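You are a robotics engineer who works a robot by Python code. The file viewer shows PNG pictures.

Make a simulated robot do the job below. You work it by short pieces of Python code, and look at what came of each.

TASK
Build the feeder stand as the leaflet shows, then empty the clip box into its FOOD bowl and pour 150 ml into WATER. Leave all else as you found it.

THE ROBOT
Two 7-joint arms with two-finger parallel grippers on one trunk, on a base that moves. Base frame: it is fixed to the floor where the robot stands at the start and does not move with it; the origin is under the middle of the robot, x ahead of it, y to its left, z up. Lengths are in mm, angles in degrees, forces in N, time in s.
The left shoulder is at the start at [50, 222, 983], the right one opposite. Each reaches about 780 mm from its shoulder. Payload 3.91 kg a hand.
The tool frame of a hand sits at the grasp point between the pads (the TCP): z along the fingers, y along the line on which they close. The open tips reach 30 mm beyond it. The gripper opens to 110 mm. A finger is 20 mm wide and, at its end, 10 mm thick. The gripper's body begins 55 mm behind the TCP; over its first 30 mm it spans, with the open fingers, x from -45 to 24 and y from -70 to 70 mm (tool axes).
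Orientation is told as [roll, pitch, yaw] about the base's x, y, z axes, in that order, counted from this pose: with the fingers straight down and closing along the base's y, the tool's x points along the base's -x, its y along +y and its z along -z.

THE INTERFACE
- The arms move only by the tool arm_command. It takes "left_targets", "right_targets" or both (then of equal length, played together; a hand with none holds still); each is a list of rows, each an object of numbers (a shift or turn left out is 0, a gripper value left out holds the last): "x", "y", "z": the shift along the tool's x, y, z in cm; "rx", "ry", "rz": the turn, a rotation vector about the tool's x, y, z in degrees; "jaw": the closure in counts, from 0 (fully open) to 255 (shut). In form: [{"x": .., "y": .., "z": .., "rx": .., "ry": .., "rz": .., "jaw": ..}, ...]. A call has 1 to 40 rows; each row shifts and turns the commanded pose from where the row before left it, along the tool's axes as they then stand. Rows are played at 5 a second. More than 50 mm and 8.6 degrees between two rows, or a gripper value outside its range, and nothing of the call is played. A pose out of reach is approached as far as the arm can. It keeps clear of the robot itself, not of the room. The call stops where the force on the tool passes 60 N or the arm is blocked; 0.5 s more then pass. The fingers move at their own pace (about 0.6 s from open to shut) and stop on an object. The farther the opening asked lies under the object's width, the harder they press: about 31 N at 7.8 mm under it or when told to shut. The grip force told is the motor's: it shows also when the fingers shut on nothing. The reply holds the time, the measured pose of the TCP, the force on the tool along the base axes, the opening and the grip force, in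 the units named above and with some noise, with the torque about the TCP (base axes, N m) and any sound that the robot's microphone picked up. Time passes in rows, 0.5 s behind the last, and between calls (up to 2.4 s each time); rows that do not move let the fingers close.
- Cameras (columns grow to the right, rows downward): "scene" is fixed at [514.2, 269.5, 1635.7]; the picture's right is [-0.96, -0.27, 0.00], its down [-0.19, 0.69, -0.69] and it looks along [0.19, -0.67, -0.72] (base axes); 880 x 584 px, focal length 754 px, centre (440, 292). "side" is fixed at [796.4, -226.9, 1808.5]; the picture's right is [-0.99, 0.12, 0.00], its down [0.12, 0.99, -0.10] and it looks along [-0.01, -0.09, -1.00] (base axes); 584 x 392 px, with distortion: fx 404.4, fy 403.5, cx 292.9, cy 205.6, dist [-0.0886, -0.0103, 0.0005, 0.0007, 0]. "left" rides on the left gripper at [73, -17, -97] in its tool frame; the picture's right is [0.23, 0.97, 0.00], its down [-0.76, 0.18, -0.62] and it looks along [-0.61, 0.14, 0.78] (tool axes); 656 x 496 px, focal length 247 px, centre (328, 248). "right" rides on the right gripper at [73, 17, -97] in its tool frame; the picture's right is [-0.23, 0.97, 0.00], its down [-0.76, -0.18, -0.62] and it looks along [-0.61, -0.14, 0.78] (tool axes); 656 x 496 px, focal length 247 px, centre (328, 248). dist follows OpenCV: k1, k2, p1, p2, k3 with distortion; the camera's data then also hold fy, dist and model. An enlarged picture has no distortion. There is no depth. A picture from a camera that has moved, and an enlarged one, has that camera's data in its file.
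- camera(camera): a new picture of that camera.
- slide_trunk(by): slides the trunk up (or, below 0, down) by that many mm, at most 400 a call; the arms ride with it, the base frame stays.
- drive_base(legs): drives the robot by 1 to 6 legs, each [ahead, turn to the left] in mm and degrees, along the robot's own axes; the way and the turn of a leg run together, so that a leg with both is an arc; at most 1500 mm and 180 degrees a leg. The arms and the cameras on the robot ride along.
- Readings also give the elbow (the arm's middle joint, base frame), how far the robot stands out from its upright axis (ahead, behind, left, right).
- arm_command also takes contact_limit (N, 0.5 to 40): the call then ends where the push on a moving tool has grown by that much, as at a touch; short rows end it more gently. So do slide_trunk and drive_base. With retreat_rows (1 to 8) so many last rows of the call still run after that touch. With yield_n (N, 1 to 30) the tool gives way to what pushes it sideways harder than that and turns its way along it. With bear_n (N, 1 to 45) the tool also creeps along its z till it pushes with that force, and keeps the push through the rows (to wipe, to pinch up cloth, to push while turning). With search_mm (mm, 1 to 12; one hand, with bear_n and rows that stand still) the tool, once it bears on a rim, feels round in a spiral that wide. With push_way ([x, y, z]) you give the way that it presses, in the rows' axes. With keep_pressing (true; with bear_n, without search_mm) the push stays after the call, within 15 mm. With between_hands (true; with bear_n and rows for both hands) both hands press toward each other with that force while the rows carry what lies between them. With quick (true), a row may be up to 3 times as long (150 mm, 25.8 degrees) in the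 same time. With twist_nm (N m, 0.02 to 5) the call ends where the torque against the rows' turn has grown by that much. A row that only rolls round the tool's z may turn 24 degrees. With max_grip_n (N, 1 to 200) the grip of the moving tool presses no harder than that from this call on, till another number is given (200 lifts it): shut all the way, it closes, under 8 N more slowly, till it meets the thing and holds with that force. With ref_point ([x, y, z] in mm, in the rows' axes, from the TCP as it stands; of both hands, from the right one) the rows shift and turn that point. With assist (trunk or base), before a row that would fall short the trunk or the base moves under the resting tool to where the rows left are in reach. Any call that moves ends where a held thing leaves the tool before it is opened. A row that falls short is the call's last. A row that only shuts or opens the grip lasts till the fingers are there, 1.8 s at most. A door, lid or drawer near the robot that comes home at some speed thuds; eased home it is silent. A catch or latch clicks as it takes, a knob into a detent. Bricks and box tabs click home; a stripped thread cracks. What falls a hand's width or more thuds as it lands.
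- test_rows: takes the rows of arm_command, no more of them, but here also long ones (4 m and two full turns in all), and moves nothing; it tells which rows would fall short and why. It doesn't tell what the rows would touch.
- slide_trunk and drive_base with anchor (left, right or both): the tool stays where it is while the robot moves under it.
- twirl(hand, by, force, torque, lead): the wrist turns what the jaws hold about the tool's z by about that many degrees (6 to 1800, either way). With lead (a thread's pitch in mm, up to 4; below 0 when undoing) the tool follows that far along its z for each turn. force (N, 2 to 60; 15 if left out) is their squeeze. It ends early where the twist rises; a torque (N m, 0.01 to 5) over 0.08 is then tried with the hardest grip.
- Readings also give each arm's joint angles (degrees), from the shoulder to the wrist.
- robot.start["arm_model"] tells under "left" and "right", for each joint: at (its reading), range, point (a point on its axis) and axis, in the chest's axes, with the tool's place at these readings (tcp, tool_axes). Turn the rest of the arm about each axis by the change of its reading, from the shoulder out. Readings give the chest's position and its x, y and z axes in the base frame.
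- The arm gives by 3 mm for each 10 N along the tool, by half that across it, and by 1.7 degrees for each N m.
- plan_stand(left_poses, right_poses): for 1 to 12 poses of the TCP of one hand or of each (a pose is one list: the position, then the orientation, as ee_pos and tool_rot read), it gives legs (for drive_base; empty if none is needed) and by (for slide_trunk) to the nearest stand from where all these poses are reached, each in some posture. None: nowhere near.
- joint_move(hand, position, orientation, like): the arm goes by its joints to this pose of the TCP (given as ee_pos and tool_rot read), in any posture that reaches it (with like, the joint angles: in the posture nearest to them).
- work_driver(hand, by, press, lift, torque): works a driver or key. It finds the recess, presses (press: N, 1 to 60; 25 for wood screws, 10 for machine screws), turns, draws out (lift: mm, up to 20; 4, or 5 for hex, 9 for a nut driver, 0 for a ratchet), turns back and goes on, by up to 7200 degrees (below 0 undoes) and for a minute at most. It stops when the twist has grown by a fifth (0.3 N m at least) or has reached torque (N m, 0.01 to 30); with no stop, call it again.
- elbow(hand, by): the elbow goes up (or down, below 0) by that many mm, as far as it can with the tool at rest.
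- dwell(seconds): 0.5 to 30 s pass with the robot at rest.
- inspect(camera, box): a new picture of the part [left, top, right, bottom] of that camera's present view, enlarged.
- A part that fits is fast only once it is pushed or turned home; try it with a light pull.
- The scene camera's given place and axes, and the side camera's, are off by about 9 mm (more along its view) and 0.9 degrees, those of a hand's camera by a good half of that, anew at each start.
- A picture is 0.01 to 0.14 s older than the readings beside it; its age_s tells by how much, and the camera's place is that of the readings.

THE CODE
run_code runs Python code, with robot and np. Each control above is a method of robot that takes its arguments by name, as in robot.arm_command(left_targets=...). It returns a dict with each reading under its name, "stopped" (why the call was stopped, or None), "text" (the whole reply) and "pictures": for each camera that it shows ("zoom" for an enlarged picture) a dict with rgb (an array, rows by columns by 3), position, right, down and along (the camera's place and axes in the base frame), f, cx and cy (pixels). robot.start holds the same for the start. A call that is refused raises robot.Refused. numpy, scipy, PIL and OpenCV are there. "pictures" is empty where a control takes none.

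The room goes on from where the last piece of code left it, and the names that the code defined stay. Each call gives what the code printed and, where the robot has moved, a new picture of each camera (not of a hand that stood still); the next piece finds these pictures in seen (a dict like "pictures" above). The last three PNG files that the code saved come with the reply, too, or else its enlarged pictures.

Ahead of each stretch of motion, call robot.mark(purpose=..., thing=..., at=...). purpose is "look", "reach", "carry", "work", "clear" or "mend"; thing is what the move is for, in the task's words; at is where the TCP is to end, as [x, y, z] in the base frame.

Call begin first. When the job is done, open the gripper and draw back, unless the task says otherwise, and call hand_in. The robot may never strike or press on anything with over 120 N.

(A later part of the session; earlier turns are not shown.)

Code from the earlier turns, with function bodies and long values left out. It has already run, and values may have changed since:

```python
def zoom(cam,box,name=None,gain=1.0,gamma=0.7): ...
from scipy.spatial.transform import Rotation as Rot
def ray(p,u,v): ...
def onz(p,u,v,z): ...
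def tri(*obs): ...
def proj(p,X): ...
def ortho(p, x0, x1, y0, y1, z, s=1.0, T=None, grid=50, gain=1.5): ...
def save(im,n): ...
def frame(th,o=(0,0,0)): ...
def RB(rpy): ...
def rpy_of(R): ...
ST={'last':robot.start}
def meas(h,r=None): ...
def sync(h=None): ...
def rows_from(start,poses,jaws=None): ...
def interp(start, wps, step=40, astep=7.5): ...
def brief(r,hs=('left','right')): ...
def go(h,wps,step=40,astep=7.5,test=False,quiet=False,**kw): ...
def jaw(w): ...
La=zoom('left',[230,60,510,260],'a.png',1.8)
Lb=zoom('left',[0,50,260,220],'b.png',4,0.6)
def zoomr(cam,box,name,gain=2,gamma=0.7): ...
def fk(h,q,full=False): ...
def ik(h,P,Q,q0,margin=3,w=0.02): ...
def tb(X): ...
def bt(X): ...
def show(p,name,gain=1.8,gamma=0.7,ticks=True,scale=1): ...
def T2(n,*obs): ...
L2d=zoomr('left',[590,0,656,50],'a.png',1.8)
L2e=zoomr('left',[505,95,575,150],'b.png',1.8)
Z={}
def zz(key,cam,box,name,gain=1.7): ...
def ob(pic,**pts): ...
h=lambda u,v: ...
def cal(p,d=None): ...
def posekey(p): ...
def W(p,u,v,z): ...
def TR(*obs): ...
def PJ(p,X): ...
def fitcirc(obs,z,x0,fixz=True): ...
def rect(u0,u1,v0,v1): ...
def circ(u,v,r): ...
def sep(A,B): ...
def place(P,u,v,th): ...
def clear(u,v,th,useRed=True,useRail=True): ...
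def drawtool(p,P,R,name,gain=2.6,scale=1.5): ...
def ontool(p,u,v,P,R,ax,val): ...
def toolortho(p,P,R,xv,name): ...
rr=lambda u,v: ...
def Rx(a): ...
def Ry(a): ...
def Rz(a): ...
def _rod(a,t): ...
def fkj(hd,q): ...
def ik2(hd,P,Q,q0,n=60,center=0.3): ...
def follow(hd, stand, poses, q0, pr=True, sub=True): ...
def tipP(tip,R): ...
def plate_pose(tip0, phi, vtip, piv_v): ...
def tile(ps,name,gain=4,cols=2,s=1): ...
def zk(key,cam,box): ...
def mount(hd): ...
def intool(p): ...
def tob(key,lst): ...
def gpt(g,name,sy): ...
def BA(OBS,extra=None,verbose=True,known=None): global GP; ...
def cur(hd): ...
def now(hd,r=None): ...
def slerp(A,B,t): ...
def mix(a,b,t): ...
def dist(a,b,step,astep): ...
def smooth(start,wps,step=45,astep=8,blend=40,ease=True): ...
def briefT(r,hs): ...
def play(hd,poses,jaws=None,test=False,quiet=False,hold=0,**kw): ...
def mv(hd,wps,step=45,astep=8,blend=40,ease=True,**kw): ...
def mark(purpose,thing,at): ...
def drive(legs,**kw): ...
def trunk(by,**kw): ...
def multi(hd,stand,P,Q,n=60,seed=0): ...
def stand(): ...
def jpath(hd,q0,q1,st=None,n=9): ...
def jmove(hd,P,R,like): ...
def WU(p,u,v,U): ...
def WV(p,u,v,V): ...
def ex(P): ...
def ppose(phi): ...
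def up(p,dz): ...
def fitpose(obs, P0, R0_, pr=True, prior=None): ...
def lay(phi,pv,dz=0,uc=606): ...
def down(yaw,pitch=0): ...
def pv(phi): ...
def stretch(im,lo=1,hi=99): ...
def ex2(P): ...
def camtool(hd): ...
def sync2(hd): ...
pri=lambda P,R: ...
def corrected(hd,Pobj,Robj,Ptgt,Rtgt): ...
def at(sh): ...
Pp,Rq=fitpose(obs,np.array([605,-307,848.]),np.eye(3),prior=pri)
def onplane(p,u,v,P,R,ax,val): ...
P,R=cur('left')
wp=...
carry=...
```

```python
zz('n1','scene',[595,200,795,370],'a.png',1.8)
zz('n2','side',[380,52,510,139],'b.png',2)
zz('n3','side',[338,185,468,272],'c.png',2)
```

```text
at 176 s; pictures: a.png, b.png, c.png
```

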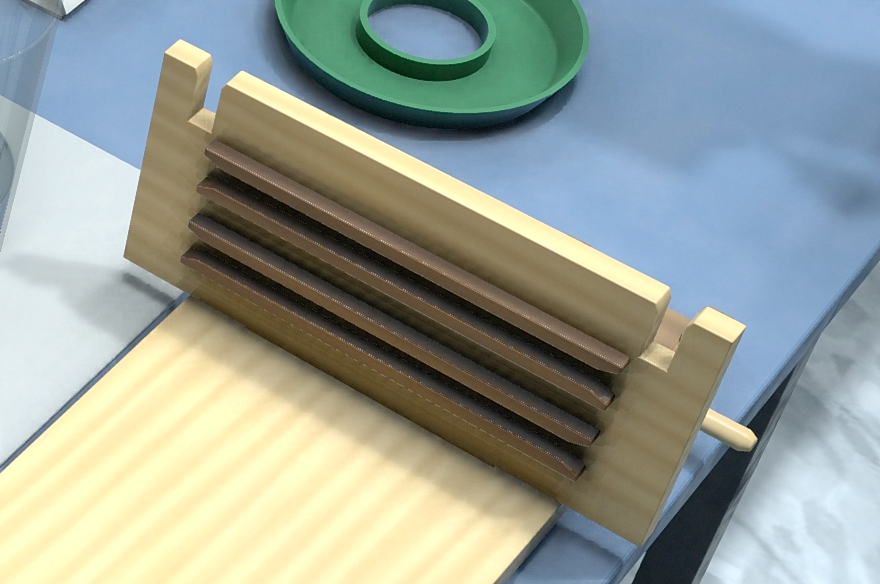

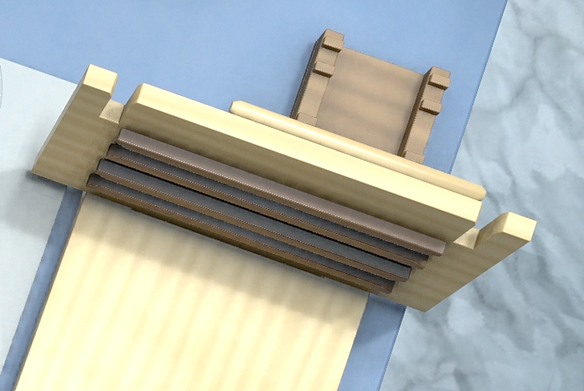

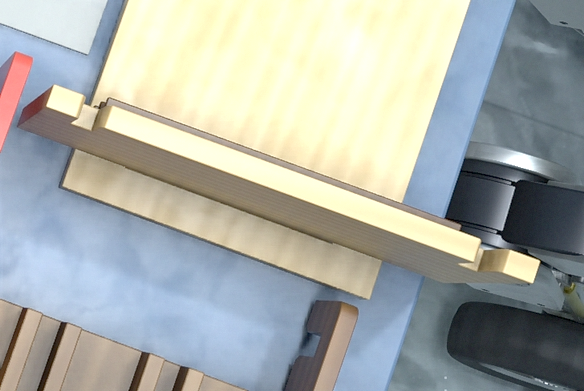

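```python
obs=[(Z['n1'],(164,55),(124.6,5.9,118)),(Z['n1'],(180,39),(124.6,-5.9,118)),(Z['n1'],(187,121),(108,5.9,90)),(Z['n1'],(123,256),(124.6,5.9,0)),(Z['n1'],(641,547),(-124.6,5.9,0)),(Z['n1'],(733,346),(-124.6,5.9,118)),(Z['n1'],(746,326),(-124.6,-5.9,118)),(Z['n1'],(667,372),(-108,5.9,90)),(Z['n1'],(638,356),(-96,5.9,90)),
(Z['n2'],(90,64),(124.6,-5.9,118)),(Z['n2'],(83,83),(124.6,5.9,118)),(Z['n2'],(31,173),(124.6,5.9,0)),(Z['n2'],(425,312),(-124.6,5.9,0)),(Z['n2'],(531,241),(-124.6,5.9,118)),(Z['n2'],(537,220),(-124.6,-5.9,118))]
seat=lambda P,R: np.r_[(P[2]-819)/0.5,Rot.from_matrix(R).as_rotvec(degrees=True)[1]/0.1]
PsR,RsR=fitpose(obs,np.array([605,-307,819.]),np.eye(3),prior=seat)
obs=[(Z['n3'],(53,84),(124.6,-5.9,118)),(Z['n3'],(46,106),(124.6,5.9,118)),(Z['n3'],(18,127),(124.6,5.9,0)),(Z['n3'],(540,261),(-124.6,-5.9,118)),(Z['n3'],(532,283),(-124.6,5.9,118))]
PsL,RsL=fitpose(obs,np.array([605,35,819.]),np.eye(3),prior=seat)
for nm,(P,R) in dict(R=(PsR,RsR),L=(PsL,RsL)).items(): print(nm,P+R@[102,0,118],P+R@[-102,0,118])
print('red notches', WU(Z['r5a'],179,236,742),WU(Z['r5a'],210,230,742),WU(Z['l2b'],286,385,742),WU(Lb,630,283.5,742),WU(Lb,643.5,290.5,742))
mark('reach','back panel',[747,213,912])
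r=mv('left',[(np.array([747,213,912.]),down(-90),jaw(26))],step=18,quiet=True)
r=play('left',[cur('left')],[255],hold=1)
```

```text
fit [ 605.5 -307.2  819.6] [0.28, 0.01, 0.06] res [ 0.6 -0.8  0.4  0.9  0.4  0.7 -0.   0.5 -0.6 -0.3 -0.4 -1.5  0.3  0.5
  0.6  0.8  0.4  1.2 -0.3 -0.1 -0.3  0.4 -0.3 -0.5  0.  -0.4 -1.  -0.5
 -0.7  0.1  1.3  0.1]
fit [605.   34.9 819.1] [0.05, 0.03, 0.11] res [ 1.   0.1  0.4  0.4 -0.5 -0.2 -0.7 -0.5 -0.3  0.2  0.2  0.3]
R [ 707.5 -307.7  937.6] [ 503.5 -307.9  937.7]
L [707.  35. 937.] [503.   34.6 937.1]
red notches [742.   33.8 842.5] [742.   47.4 842.7] [742.  390.8 842. ] [742.  378.  843.9] [742.  389.8 844.1]
left P [748.6 213.3 911.1] tip [748.6 213.1 881.1] rpy [  0.   -0.4 -89.9] F [-0.3  0.8  0.5] T [-0.02, -0.02, 0.02] w 9.8 g 31.0 el [ 460.6  196.  1096. ] q [97.9, 36.7, -100.2, 39.6, 98.5, -91.4, -89.4]
  stopped: None | t 177.6 | base [ 174.  -195.3 1061.6] 1.7 {}
at 178 s; pictures: scene, left, side
```

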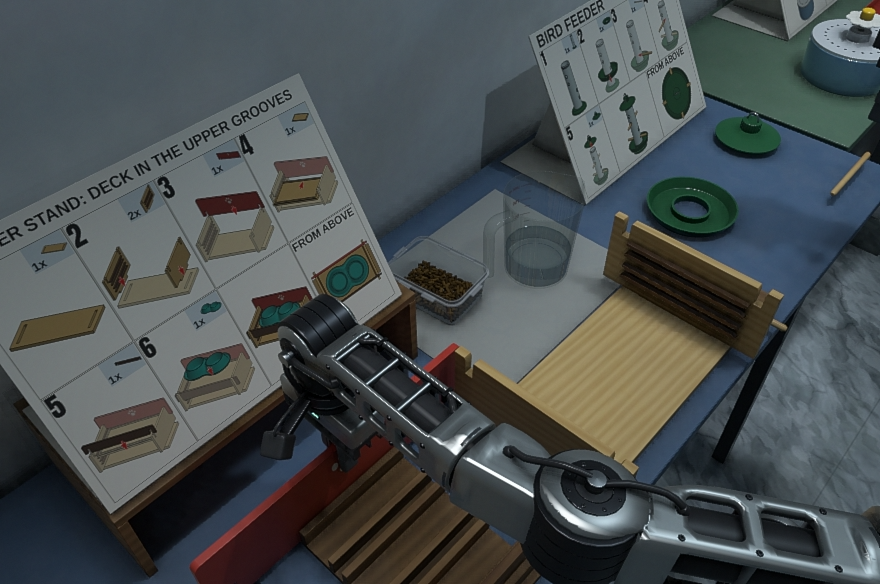

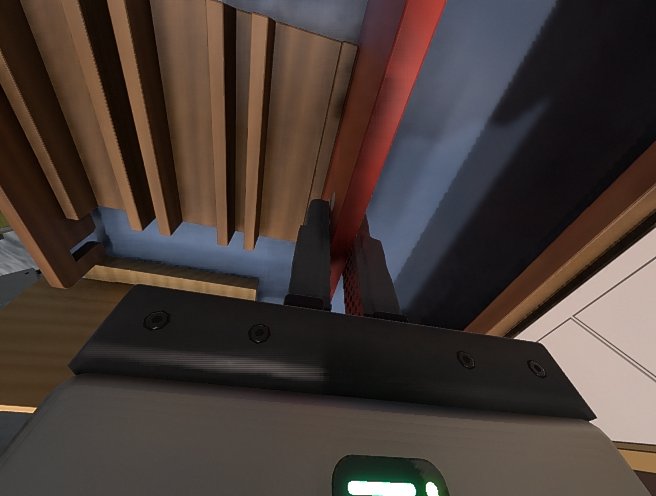

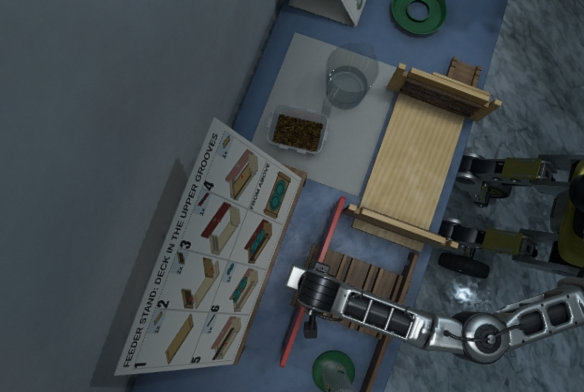

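```python
P,R=cur('left')
wp=[(P+[0,0,36],R,None,8),(np.array([746,110,1056.]),down(-90),None,25),(np.array([707.4,-135.4,1056.]),down(-90),None,10),(np.array([707.4,-135.4,1046.]),down(-90))]
mark('carry','back panel',[707.4,-135.4,978])
ps,js=smooth((P+[0,0,16],R),wp,step=35)
if play('left',[(P+[0,0,5],R),(P+[0,0,16],R)]+ps,test=True):
    r=play('left',[(P+[0,0,5],R),(P+[0,0,16],R)]+ps,hold=4);print(r.get('left_mean force'))
```

```text
test 16 every row is in reach
left P [ 707.8 -136.3 1044.8] tip [ 707.8 -136.5 1014.8] rpy [ -0.1  -0.4 -89.9] F [-0.1 -0.7 -3.5] T [0.01, -0.0, 0.0] w 9.8 g 30.4 el [ 492.6   43.3 1168.7] q [112.0, 6.1, -94.8, 51.0, 109.0, -101.7, -45.8]
  stopped: None | t 181.7 | base [ 174.  -195.3 1059.6] 1.7 {}
[0.0, -0.27, -2.98]
at 182 s; pictures: scene, left, side
```

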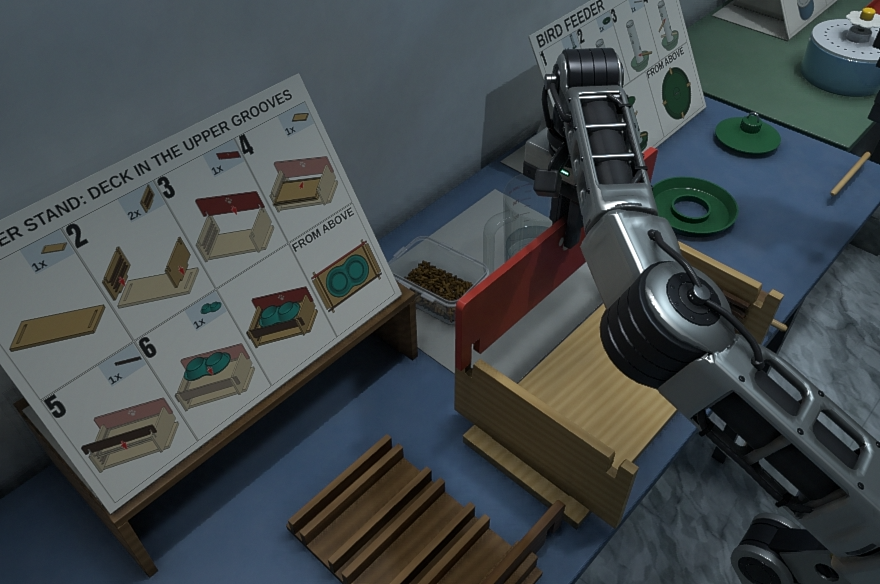

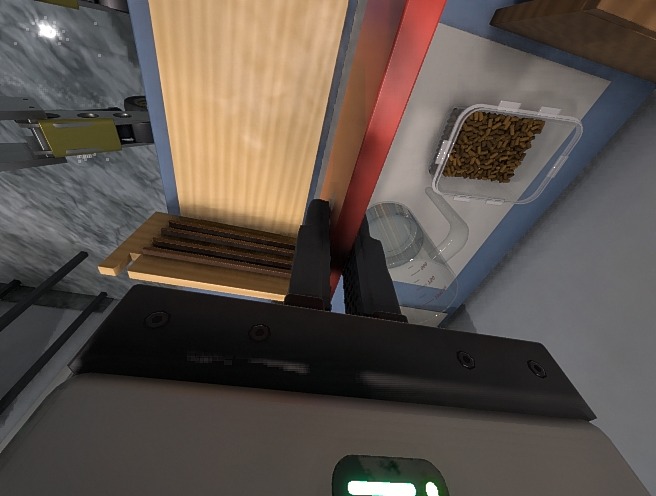

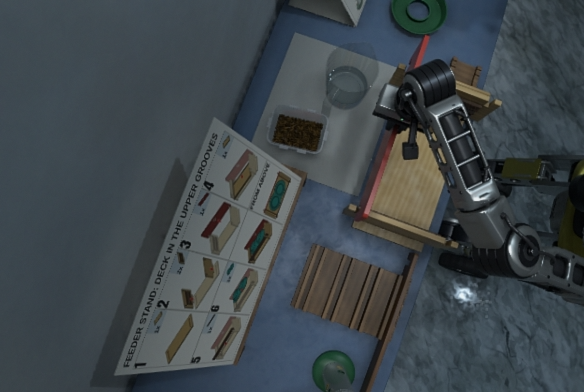

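```python
zk('k0','left',[420,85,600,220]);zk('k1','left',[360,175,480,320])
zz('m1','scene',[435,290,565,385],'a.png',2)
zz('m2','side',[335,190,395,230],'b.png',2)
zz('m3','side',[380,25,460,90],'c.png',2)
zk('m4','scene',[630,135,690,175]);print()
```

```text
at 182 s; pictures: a.png, b.png, c.png
```

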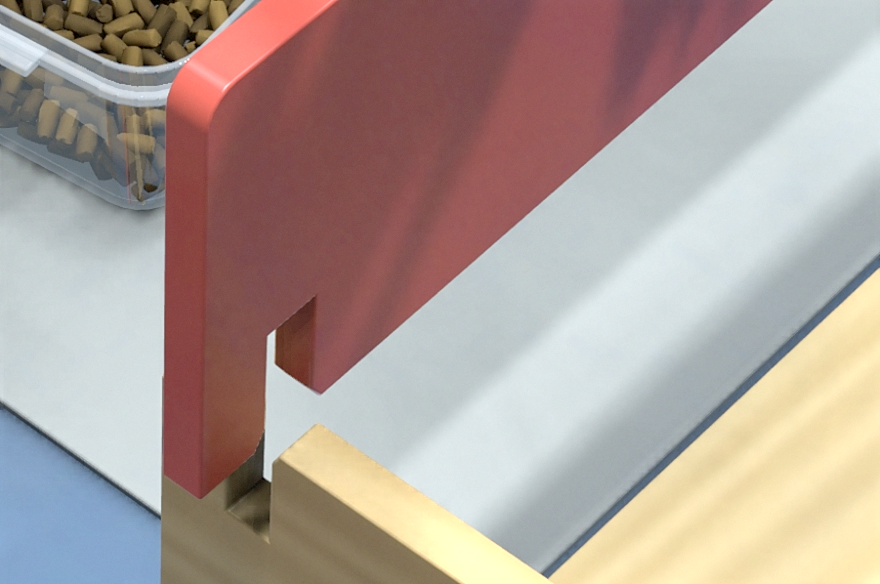

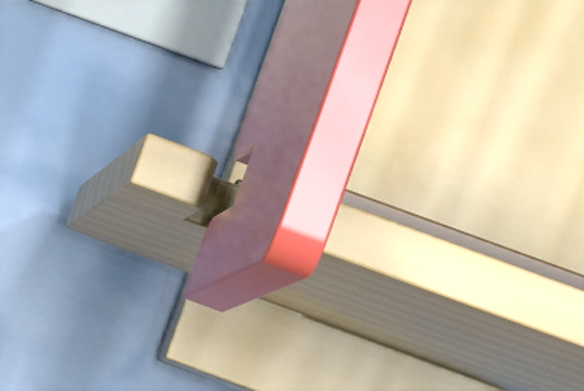

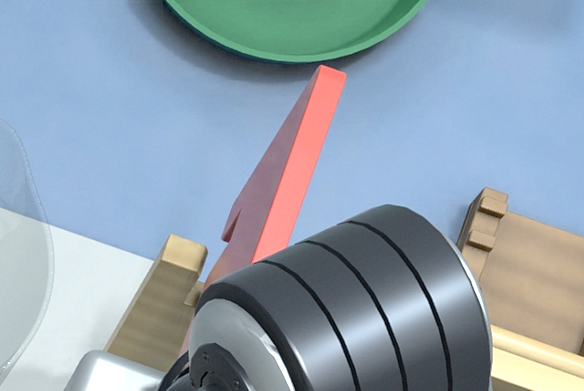

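```python
Pt,Rt=now('left')
obs=[(Z['m1'],(201,499),(-5,197.3,0)),(Z['m1'],(164,474),(5,197.3,0)),(Z['m1'],(267,335),(-5,178.3,32)),(Z['m1'],(317,294),(-5,164.9,32)),
(Z['m2'],(184,297),(5,197.3,0)),(Z['m2'],(221,311),(-5,197.3,0)),(Z['m2'],(253,146),(5,164.9,32)),
(Z['m3'],(321,65),(5,-194,107)),(Z['m3'],(347,72),(-5,-194,107)),(Z['m3'],(222,238),(5,-197.3,0)),(Z['m3'],(241,209),(5,-178.3,32))]
pri2=lambda P,R: np.r_[(R.T@(Pt-P))[0]/0.7,Rot.from_matrix(R@down(-90)@Rt.T).as_rotvec(degrees=True)/[0.6,0.3,0.3]]
Pr,Rr=fitpose(obs,np.array([707,-136,944.]),np.eye(3),prior=pri2)
print('tool in red',Rr.T@(Pt-Pr),'notches',Pr+Rr@[0,171.6,0],Pr+Rr@[0,-171.6,0])
print('bottom edge',WU(Z['m1'],320,394,Pr[0]-5),WU(Z['m1'],775,0,Pr[0]-5))
print('side notch L',WV(Z['m1'],226,511,40.9),WV(Z['m1'],270,545,40.9),W(Z['m2'],149,134,937),W(Z['m2'],132,182,937),W(Z['m3'],171,234,937.6))
```

```text
fit [ 705.7 -134.9  938.7] [1.55, 0.4, -0.27] res [ -0.4  -0.1  -1.2  -1.3   2.1  -1.5   0.9  -0.6  -1.5   0.6   1.2   1.5
   0.6  -1.5  -3.1   5.4  -2.7   6.8   5.  -15.2  -1.3   4.7   2.    3.3
   1.   -1.3]
tool in red [  1.4   1.5 106.1] notches [706.6  36.6 943.4] [ 704.9 -306.5  934.1]
bottom edge [700.7  28.7 945.9] [ 700.7 -117.2  944.5]
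side notch L [713.4  40.9 910.3] [701.8  40.9 909.5] [729.7  29.3 937. ] [729.6  40.8 937. ] [ 729.8 -313.6  937.6]
at 182 s; pictures: none, as the robot has not moved
```

```python
Pr,Rr=fitpose(obs[:7],np.array([707,-136,944.]),np.eye(3),prior=pri2)
print('tool in red',Rr.T@(Pt-Pr),'notches',Pr+Rr@[0,171.6,0],Pr+Rr@[0,-171.6,0])
for o in obs[7:]: print(o[1],PJ(o[0],Pr+Rr@np.array(o[2]))[0])
print([W(Z['m3'],*uv,Pr[2]+108.5) for uv in [(321,65),(347,72),(254,262),(288,246)]],[W(Z['m2'],*uv,Pr[2]+108.5) for uv in [(281,226),(324,241),(361,0),(410,0)]])
print(W(Z['m3'],222,238,Pr[2]),W(Z['m3'],226,226,Pr[2]))
```

```text
fit [ 707.4 -135.5  945.3] [-0.68, 0.17, 0.18] res [ 0.4  0.7 -0.6 -0.4  1.  -0.2 -0.3 -0.1 -1.6 -0.2  1.1  0.6 -0.2 -0.2
  0.2 -0.5  0.2  0.3]
tool in red [ 0.2 -2.  99.5] notches [706.8  36.1 943.3] [ 707.9 -307.1  947.3]
(321, 65) [318.7  58.8]
(347, 72) [345.8  68.1]
(222, 238) [233.2 193.2]
(241, 209) [241.6 198.9]
[array([ 711.7, -326.8, 1053.8]), array([ 702.3, -327.6, 1053.8]), array([ 710.9, -250.3, 1053.8]), array([ 701.6, -260. , 1053.8])] [array([ 711.4,   54.8, 1053.8]), array([ 702.7,   54.7, 1053.8]), array([ 711.4,    8.1, 1053.8]), array([ 702.5,    4.8, 1053.8])]
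[ 711.  -314.9  945.3] [ 711.1 -320.2  945.3]
at 182 s; pictures: none, as the robot has not moved
```

```python
P,R=cur('left');P=P+[0.2,-0.7,0]
r=mv('left',[(P-[0,0,4],R),(np.array([P[0],P[1],974.]),R)],step=5,blend=0,ease=False,contact_limit=7)
print('bottom z',now('left')[0][2]-100.5)
```

```text
left P [ 709.  -137.4  980.7] tip [ 708.9 -137.6  950.7] rpy [ -0.2  -0.4 -89.9] F [-0.9 -0.5 -2.1] T [-0.14, -0.01, -0.03] w 9.8 g 30.8 el [ 502.    63.1 1136.1] q [105.7, 9.1, -95.4, 58.7, 105.1, -95.5, -42.2]
  stopped: stopped in row 15 (left hand): the force on the tool changed by as much as was asked; the commanded pose now lies on the row's line, as far along as the tool got | t 185.4 | base [ 174.  -195.3 1059.6] 1.7 {}
bottom z 880.2
at 185 s; pictures: scene, left, side
```

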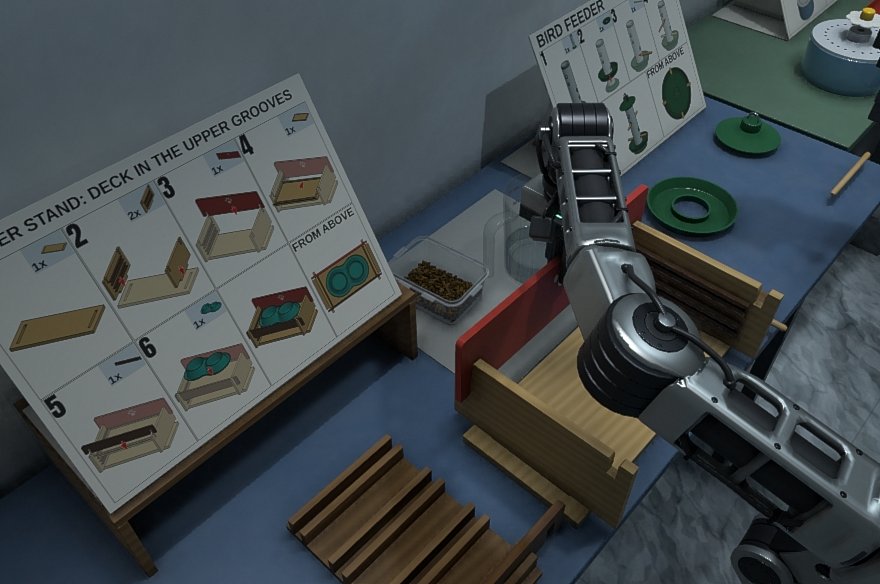

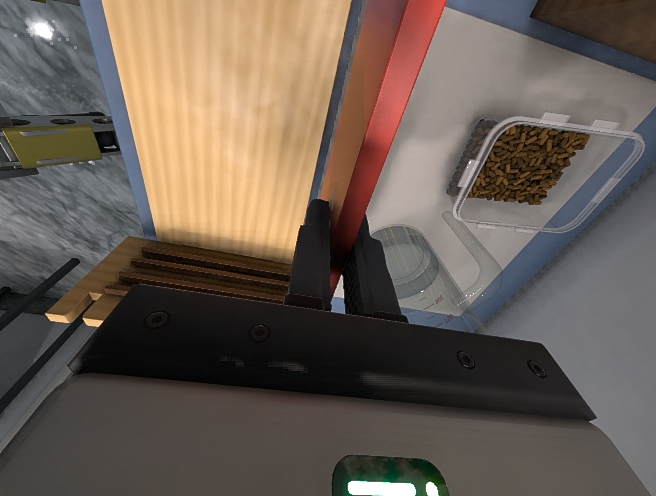

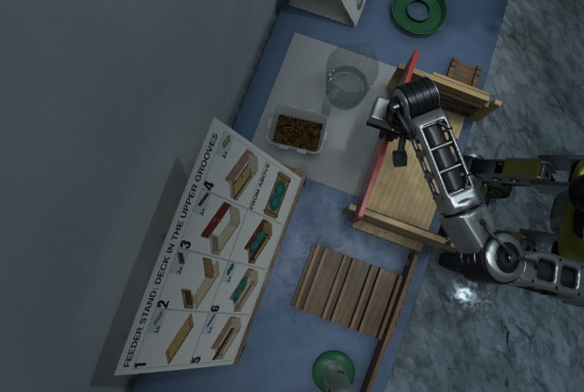

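```python
mark('work','back panel',[708,-136,978])
P,R=cur('left')
r=play('left',[(P+[-0.8*t,0.5*t,-9.5*t],Rx(0.2*t)@R) for t in (.25,.5,.75,1)],hold=2)
print('bottom z',now('left')[0][2]-100.5,r.get('left_mean force'))
zk('k2','left',[440,95,656,258]);zk('k3','left',[365,195,525,340])
zz('m5','scene',[435,320,565,415],'a.png',2)
```

```text
left P [ 708.6 -137.4  980.6] tip [ 708.8 -137.5  950.6] rpy [  0.4  -0.3 -90. ] F [ 1.2 -1.1 16. ] T [-0.07, 0.03, 0.0] w 9.8 g 30.8 el [ 503.4   65.6 1135.6] q [105.6, 9.3, -95.2, 59.2, 104.5, -95.2, -41.9]
  stopped: None | t 186.7 | base [ 174.  -195.3 1058.8] 1.7 {}
bottom z 880.1 [1.22, -1.89, 15.51]
at 187 s; pictures: scene, side, a.png
```

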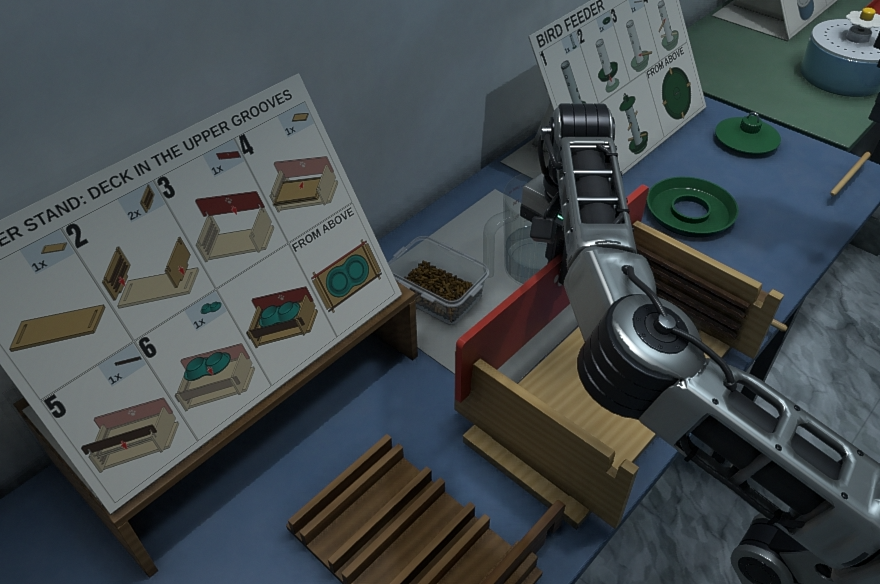

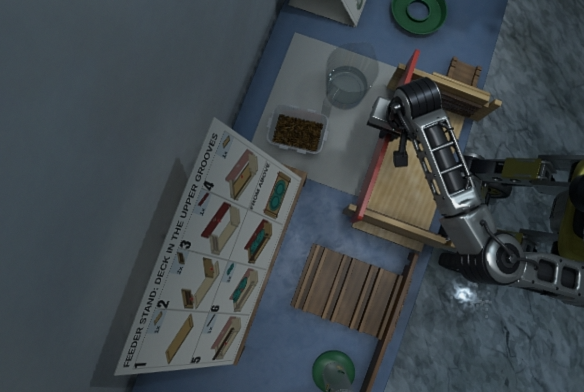

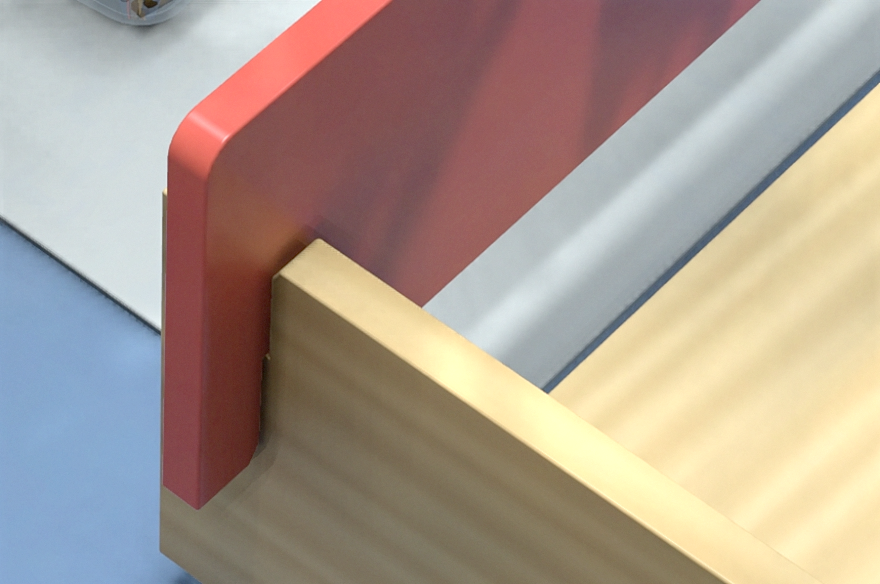

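```python
print(WU(Z['m5'],198,510,702.6),WU(Z['m5'],422,308,702.6),WU(Z['m5'],760,0,702.6),'notch top',WU(Z['m5'],263,358,702.6),'side notch floor',WV(Z['m5'],269,357,40.9))
# tool along +u, closing axis vertical
def horiz(s): # s=+1: camera to the left (+v), -1: to the right
    z=np.array([1.,0,0]);x=np.array([0,s*1.,0]);return np.array([x,np.cross(z,x),z]).T
qL=ST['last']['left_joint angles']
for s in (1,-1):
    Rh=horiz(s)
    for st_ in [(20,300,0,960),(60,200,10,960),(0,250,0,1060)]:
        sol=multi('left',st_,[525,671,828],Rh,n=25)
        print(s,st_,'pick',[(np.round(x[0]).astype(int).tolist(),round(x[1]),np.round(x[2]).tolist()) for x in sol[:3]])
```

```text
[702.6  60.8 879.3] [702.6  -9.  878.9] [ 702.6 -125.1  879.4] notch top [702.6  42.1 910.7] side notch floor [702.1  40.9 910.4]
1 (20, 300, 0, 960) pick [([22, 83, -45, 119, -40, -39, 27], 25, [102.0, 816.0, 918.0]), ([-8, 65, -5, 119, -25, -28, -3], 25, [73.0, 791.0, 831.0]), ([-3, 29, 15, 119, 28, -29, -85], 25, [75.0, 672.0, 702.0])]
1 (60, 200, 10, 960) pick [([4, 69, -14, 106, -38, -11, 16], 38, [49.0, 704.0, 850.0]), ([0, 56, 0, 106, 34, -10, -67], 38, [49.0, 674.0, 793.0]), ([5, 31, 16, 106, 63, -31, -117], 38, [84.0, 590.0, 710.0])]
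1 (0, 250, 0, 1060) pick [([-5, 53, -9, 97, -73, -13, 36], 47, [54.0, 710.0, 879.0]), ([33, 75, -69, 97, -68, -39, 56], 47, [108.0, 755.0, 985.0]), ([-6, 39, 5, 97, 27, -3, -78], 47, [47.0, 661.0, 829.0])]
-1 (20, 300, 0, 960) pick [([-8, 52, 4, 119, -7, -24, 148], 24, [64.0, 758.0, 777.0]), ([12, -3, 34, 119, -137, 52, -131], 20, [147.0, 518.0, 672.0]), ([-48, 108, 11, 119, -43, -54, -129], 18, [156.0, 803.0, 1012.0])]
-1 (60, 200, 10, 960) pick [([20, 3, 37, 106, -124, 60, -140], 26, [179.0, 474.0, 686.0]), ([8, 73, -22, 106, -51, -14, -148], 24, [53.0, 712.0, 872.0]), ([1, 61, -5, 106, 3, -8, 148], 24, [47.0, 688.0, 817.0])]
-1 (0, 250, 0, 1060) pick [([-3, 25, 16, 97, 74, -16, 43], 47, [56.0, 605.0, 793.0]), ([15, 72, -45, 97, -70, -33, -128], 44, [91.0, 750.0, 960.0]), ([-6, 51, -6, 97, -72, -11, -147], 25, [51.0, 703.0, 871.0])]
at 187 s; pictures: none, as the robot has not moved
```

```python
P,R=cur('left')
mark('clear','back panel',[600,-40,1080])
r=play('left',[(P+[0,0,4],R),(P+[0,0,7.5],R),(P+[0,0,7.5],R)],[None,None,jaw(30)],quiet=True)
P,R=cur('left')
wp=[(P+[0,0,70],R,None,30),(np.array([600,-20,1085.]),Ry(-25)@down(-90),jaw(22))]
if mv('left',wp,test=True):
    r=mv('left',wp)
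    zk('st1','scene',[440,170,800,540]);zk('st2','side',[335,40,515,260])
    mark('reach','deck',[527,671,828])
    r=drive([[-136,-91.7],[-272,0],[-136,90]])
```

```text
test 6 every row is in reach
left P [ 599.6  -18.5 1084.5] tip [ 612.4  -18.4 1057.4] rpy [ 25.3   0.4 -90.1] F [ 0.1  0.2 -0.3] T [0.02, 0.01, 0.01] w 21.5 g 0.0 el [ 393.5  228.9 1180.9] q [122.8, 45.5, -89.6, 111.4, 97.3, -93.0, -25.8]
  stopped: None | t 189.4 | base [ 174.1 -195.4 1060.3] 1.7 {}
left P [ 433.7  403.8 1084.2] tip [ 446.4  403.5 1057. ] rpy [ 25.    0.4 -92.4] F [-0.9  0.9  0.1] T [-0.01, 0.02, 0.02] w 21.5 g 0.1 el [ 242.1  661.2 1179.3] q [122.6, 45.5, -89.5, 111.4, 97.2, -93.2, -25.8]
right P [ 326.2 -193.4 1078.6] tip [ 326.1 -193.4 1048.6] rpy [ 0.1  0.1 -2.1] F [ 0.4 -0.1 -1.2] T [-0.04, -0.0, -0.02] w 40.8 g 29.7 el [  78.3 -263.7 1138.6] q [167.9, 75.9, -138.6, 99.5, 110.3, -115.2, 22.4]
  stopped: None | t 199.0 | base [  -2.3  243.5 1060.9] -0.7 {}
at 199 s; pictures: scene, right, left, side, 315_zoom.png, 316_zoom.png
```

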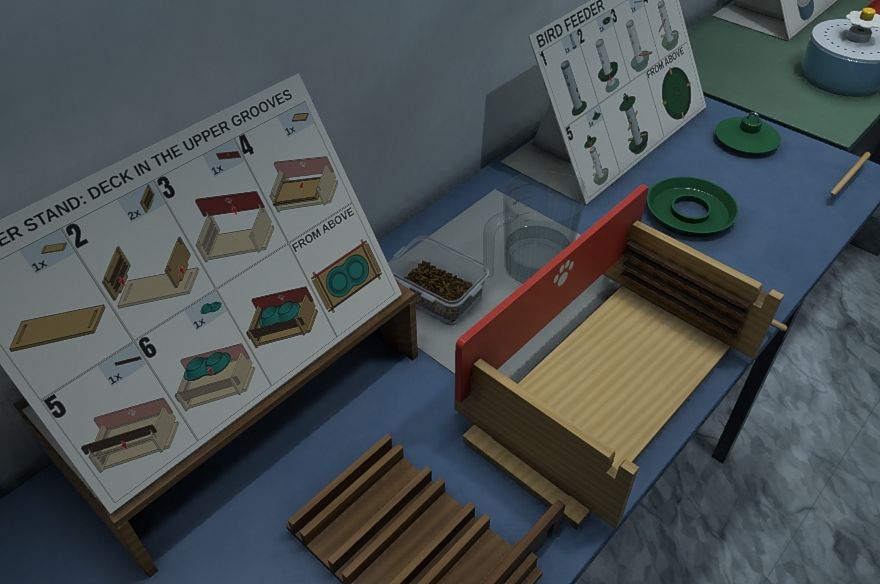

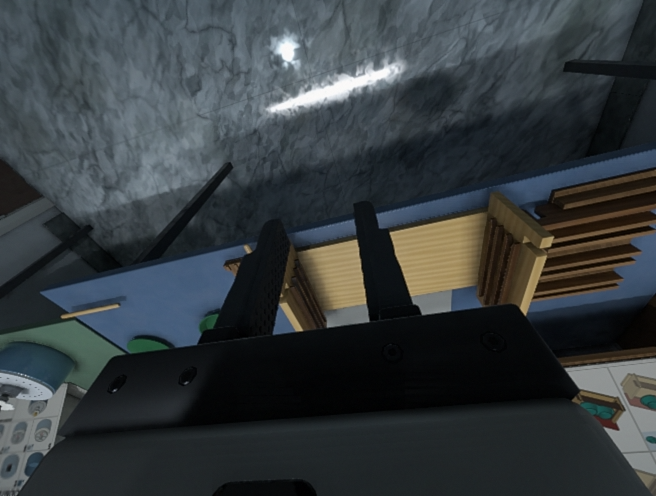

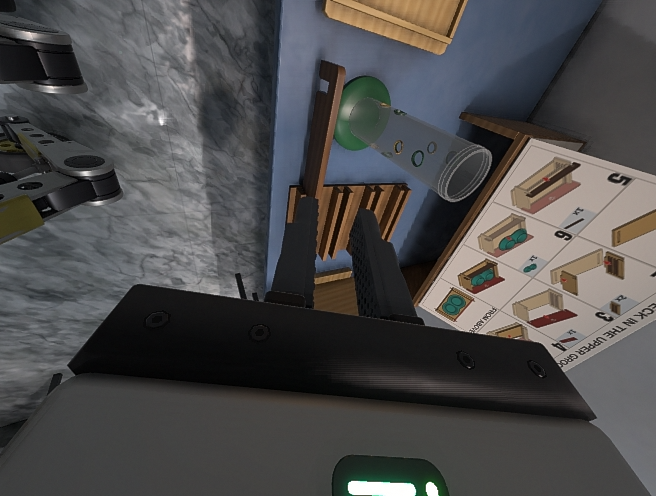

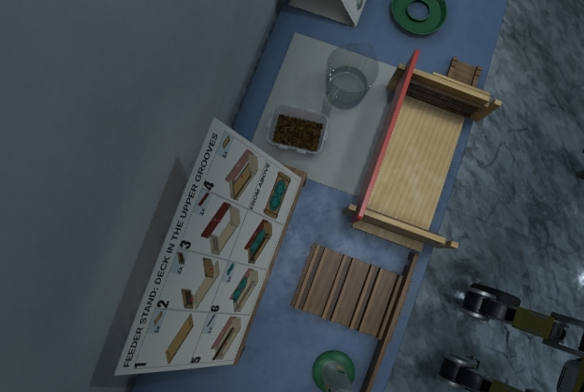

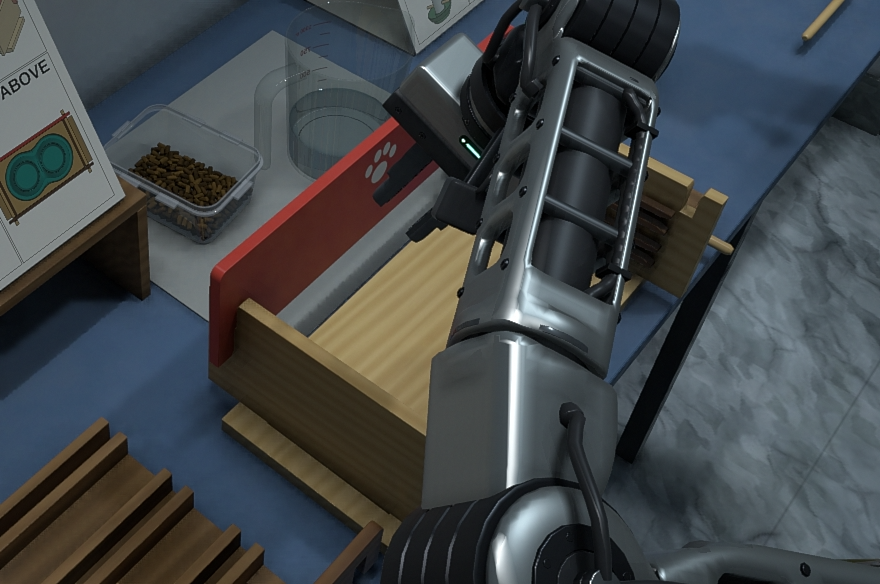

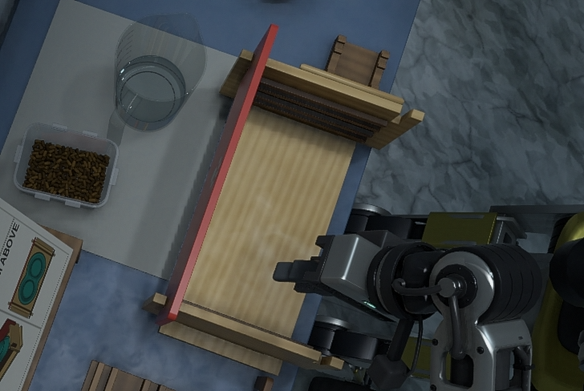

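```python
zk('d0','left',[310,0,480,110])
Rh=horiz(1)
wp=[(np.array([440,590,950.]),Ry(-62)@down(-90),None,80),(np.array([445,669,840.]),Rh,None,25),(np.array([480,669,828.]),Rh)]
ok=mv('left',wp+[(np.array([527,669,828.]),Rh),(np.array([527,660,900.]),Rh)],test=True)
follow('left',stand(),[cur('left')]+[(w[0],w[1]) for w in wp],ST['last']['left_joint angles']);print()
```

```text
test 13 every row is in reach
0 P [ 433.7  403.8 1084.2] e 0.0 m 23 q [124  45 -92 111  98 -92 -26] el [ 237.  661. 1186.]
1 P [440. 590. 950.] e 0.0 m 8 q [ 104   96 -109  136   33  -47  -26] el [  42.  763. 1051.]
2 P [445. 669. 840.] e 0.0 m 18 q [  81   89 -129  111  -70  -53   61] el [  74.  762. 1045.]
3 P [480. 669. 828.] e 0.0 m 25 q [  75   82 -122  104  -67  -53   62] el [ 109.  756. 1035.]
at 199 s; pictures: scene, side, 319_zoom.png
```

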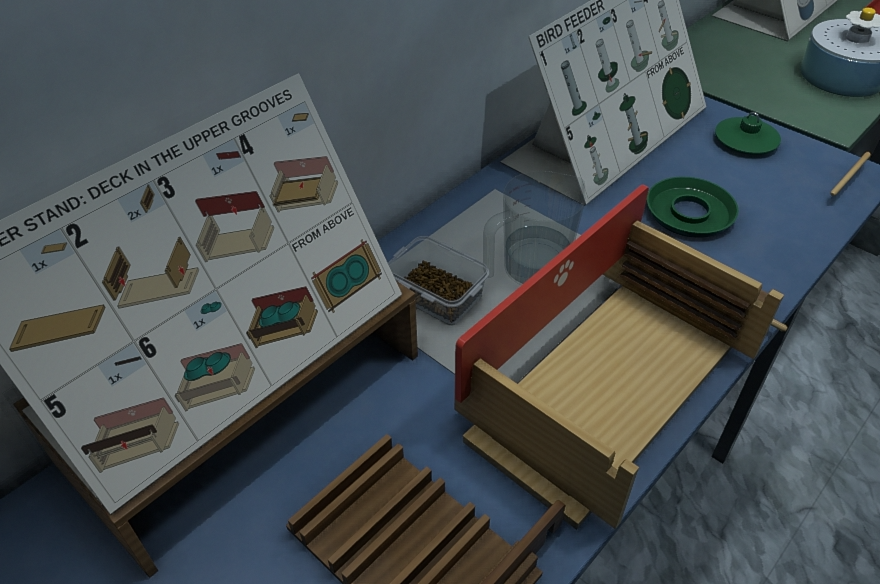

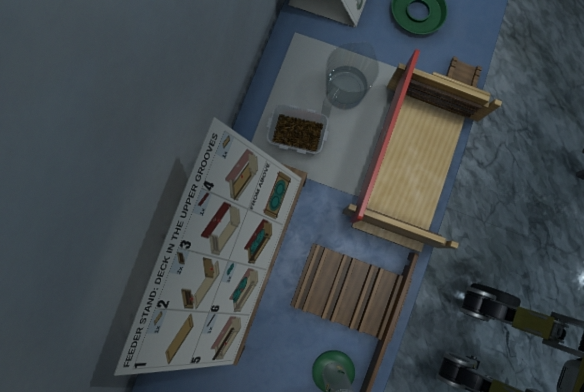

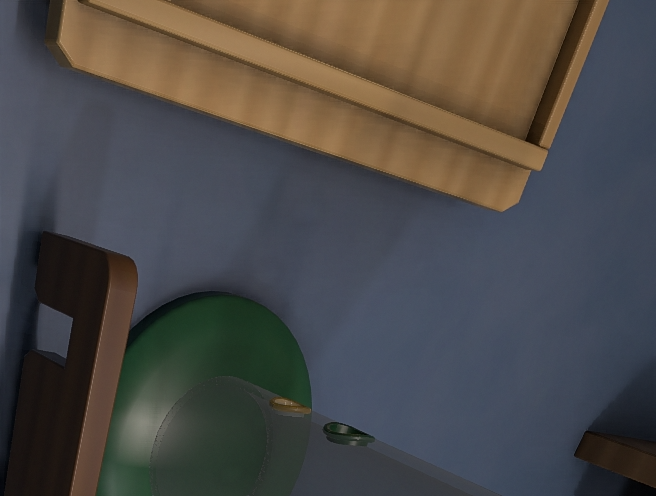

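```python
mark('reach','deck',[527,669,828])
r=mv('left',wp[:2]+[(np.array([470,669,830.]),Rh)],hold=2)
```

```text
left P [469.8 669.  829.5] tip [499.8 668.9 829.6] rpy [ 90.2   0.  -90.2] F [ 0.3 -0.3  0.1] T [0.02, -0.02, 0.0] w 21.5 g 0.1 el [ 111.6  758.  1046.6] q [96.2, 81.4, -146.6, 106.7, -66.7, -56.2, 63.8]
  stopped: None | t 201.8 | base [  -2.3  243.5 1058.4] -0.7 {}
at 202 s; pictures: scene, left, side
```

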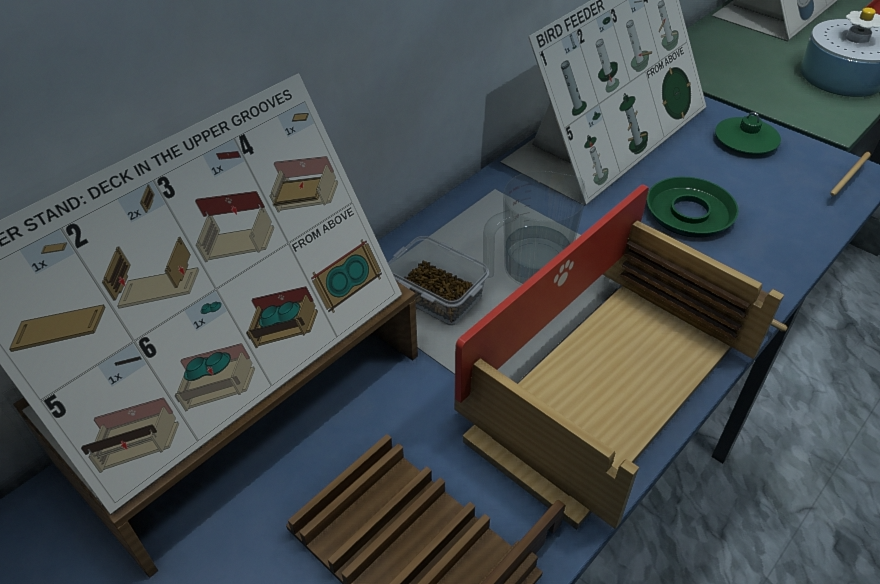

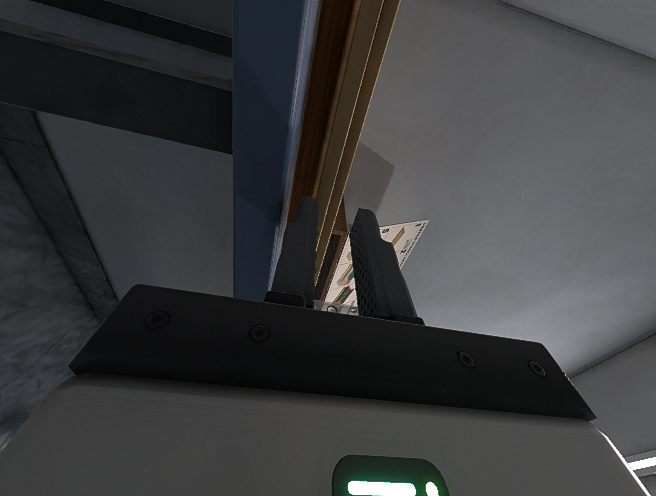

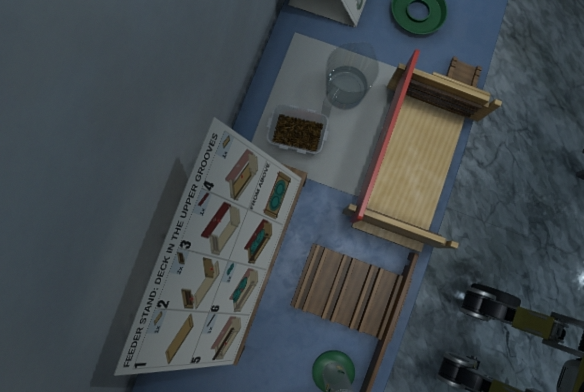

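```python
zz('d1','left',[260,0,420,120],'a.png',3.5)
zz('d2','left',[255,115,385,215],'b.png',3.5)
zz('d3','left',[285,205,385,305],'c.png',3.5)
```

```text
at 202 s; pictures: a.png, b.png, c.png
```

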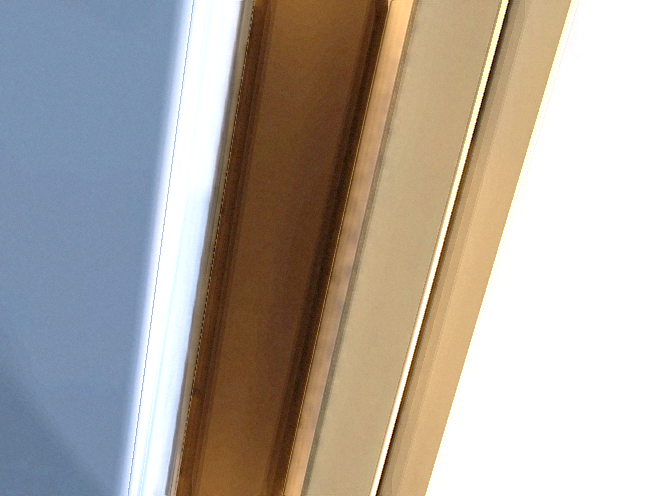

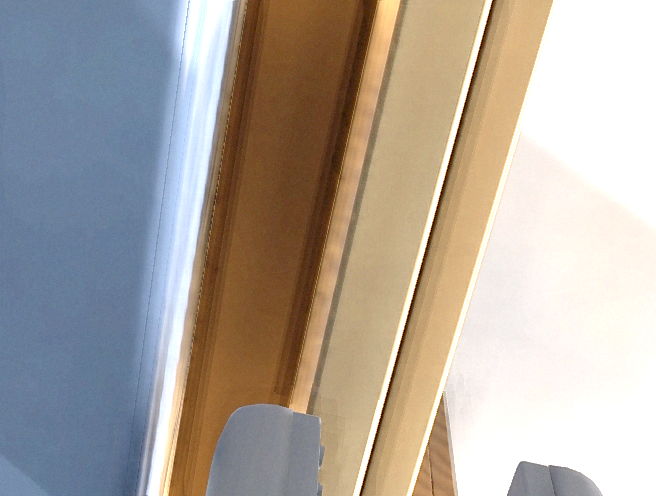

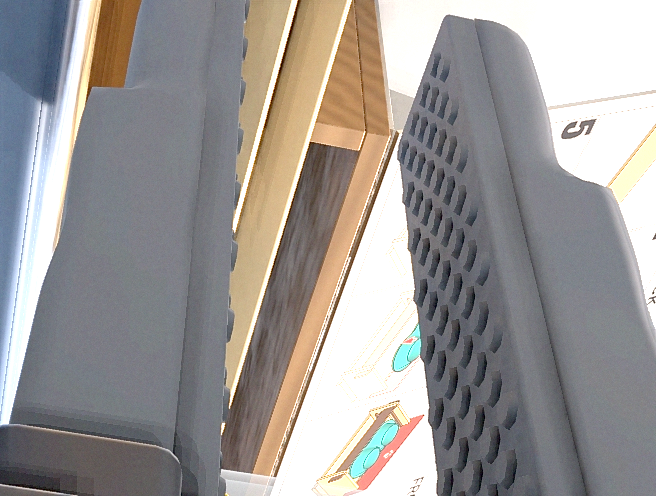

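```python
print('deck corners',W(Z['d0'],72,68,829),W(Z['d0'],56,44,829),W(Z['d0'],503,211,829),W(Z['d0'],518,204,829))
print(TR((La,*h(616,243)),(L2d,*rr(90,286)),(Z['d0'],72,68)),TR((La,*h(372,513)),(L2e,*rr(543,68)),(Z['d0'],518,204)))
print('FL',W(La,*h(1116,616),829),W(La,*h(640,239),829),'rim',W(La,*h(651,277),836),W(La,*h(1100,623),836),W(La,*h(807,758),836),W(La,*h(391,532),836),W(Z['d0'],541,170,836))
c=tb(cal(Z['d2'])['position']);print('cam',c,now('left')[0],camtool('left')[0])
for nm,pts,U in [('table edge',[(188,0),(150,340)],486),('deck bottom',[(404,0),(312,400)],527.5),('deck top',[(488,0),(382,400)],527.5),('rim top',[(552,0),(440,400)],530),('block bottom',[(246,0),(178,400)],560),('block top',[(379,0),(290,400)],560)]:
    print(nm,[WU(Z['d2'],*p,U) for p in pts])
for U in (550,560,570,580): print(U,WU(Z['d2'],246,0,U)[2],WU(Z['d2'],379,0,U)[2])
```

```text
deck corners [527.  504.7 829. ] [521.2 508.5 829. ] [704.4 502.6 829. ] [710.3 505.7 829. ]
(array([528.3, 504.2, 828.1]), [1.3, 0.3, 1.0]) (array([712.1, 505.5, 828. ]), [0.9, 0.3, 0.6])
FL [528.9 829.3 829. ] [522.6 509.1 829. ] rim [527.2 519.  836. ] [532.3 820.  836. ] [715.8 820.3 836. ] [710.2 515.9 836. ] [707.8 515.5 836. ]
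cam [372.6 744.  805.2] [469.8 669.  829.5] [468.2 670.  827.5]
table edge [array([486. , 720.5, 796.1]), array([486. , 690. , 796.8])]
deck bottom [array([527.5, 717.5, 816.6]), array([527.5, 666.6, 816.6])]
deck top [array([527.5, 719.7, 825.8]), array([527.5, 668.8, 826. ])]
rim top [array([530. , 721. , 833.3]), array([530. , 669.5, 834.3])]
block bottom [array([560. , 707. , 797.9]), array([560. , 645.3, 797.2])]
block top [array([560. , 711.2, 815.6]), array([560. , 649.6, 815.4])]
550 798.3272153721773 815.0787187517443
560 797.9398533457653 815.6353951157549
570 797.5524913193533 816.1920714797654
580 797.1651292929413 816.7487478437761
at 202 s; pictures: none, as the robot has not moved
```

```python
P,R=cur('left');print(P)
Rd=Rz(-0.95)@Rh
z=P[2]-2.0
r=play('left',[(np.array([478,669.9,z]),Rd),(np.array([487,669.8,z]),Rd)],hold=1)
r=mv('left',[(np.array([524.5,669.3,z]),Rd)],step=5,ease=False,contact_limit=3)
zz('d4','left',[255,130,405,243],'a.png',3.5)
```

```text
[470. 669. 830.]
left P [488.3 669.8 828. ] tip [518.2 669.2 828.2] rpy [ 90.3   0.1 -91.1] F [-0.   0.1 -0.3] T [-0.0, 0.01, 0.01] w 21.5 g 0.1 el [ 125.8  752.7 1045.3] q [92.0, 78.8, -141.5, 103.0, -66.7, -54.7, 65.9]
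  stopped: None | t 202.6 | base [  -2.3  243.5 1058.9] -0.7 {}
left P [525.4 669.7 828.2] tip [555.4 669.2 828.4] rpy [ 90.3   0.  -91.1] F [-0.6  0.4 -1. ] T [0.0, 0.01, 0.0] w 21.5 g 0.1 el [ 145.   748.6 1033.3] q [81.5, 74.5, -127.6, 96.2, -65.2, -50.8, 66.5]
  stopped: None | t 204.7 | base [  -2.3  243.5 1058.6] -0.7 {}
at 205 s; pictures: scene, left, side, a.png
```

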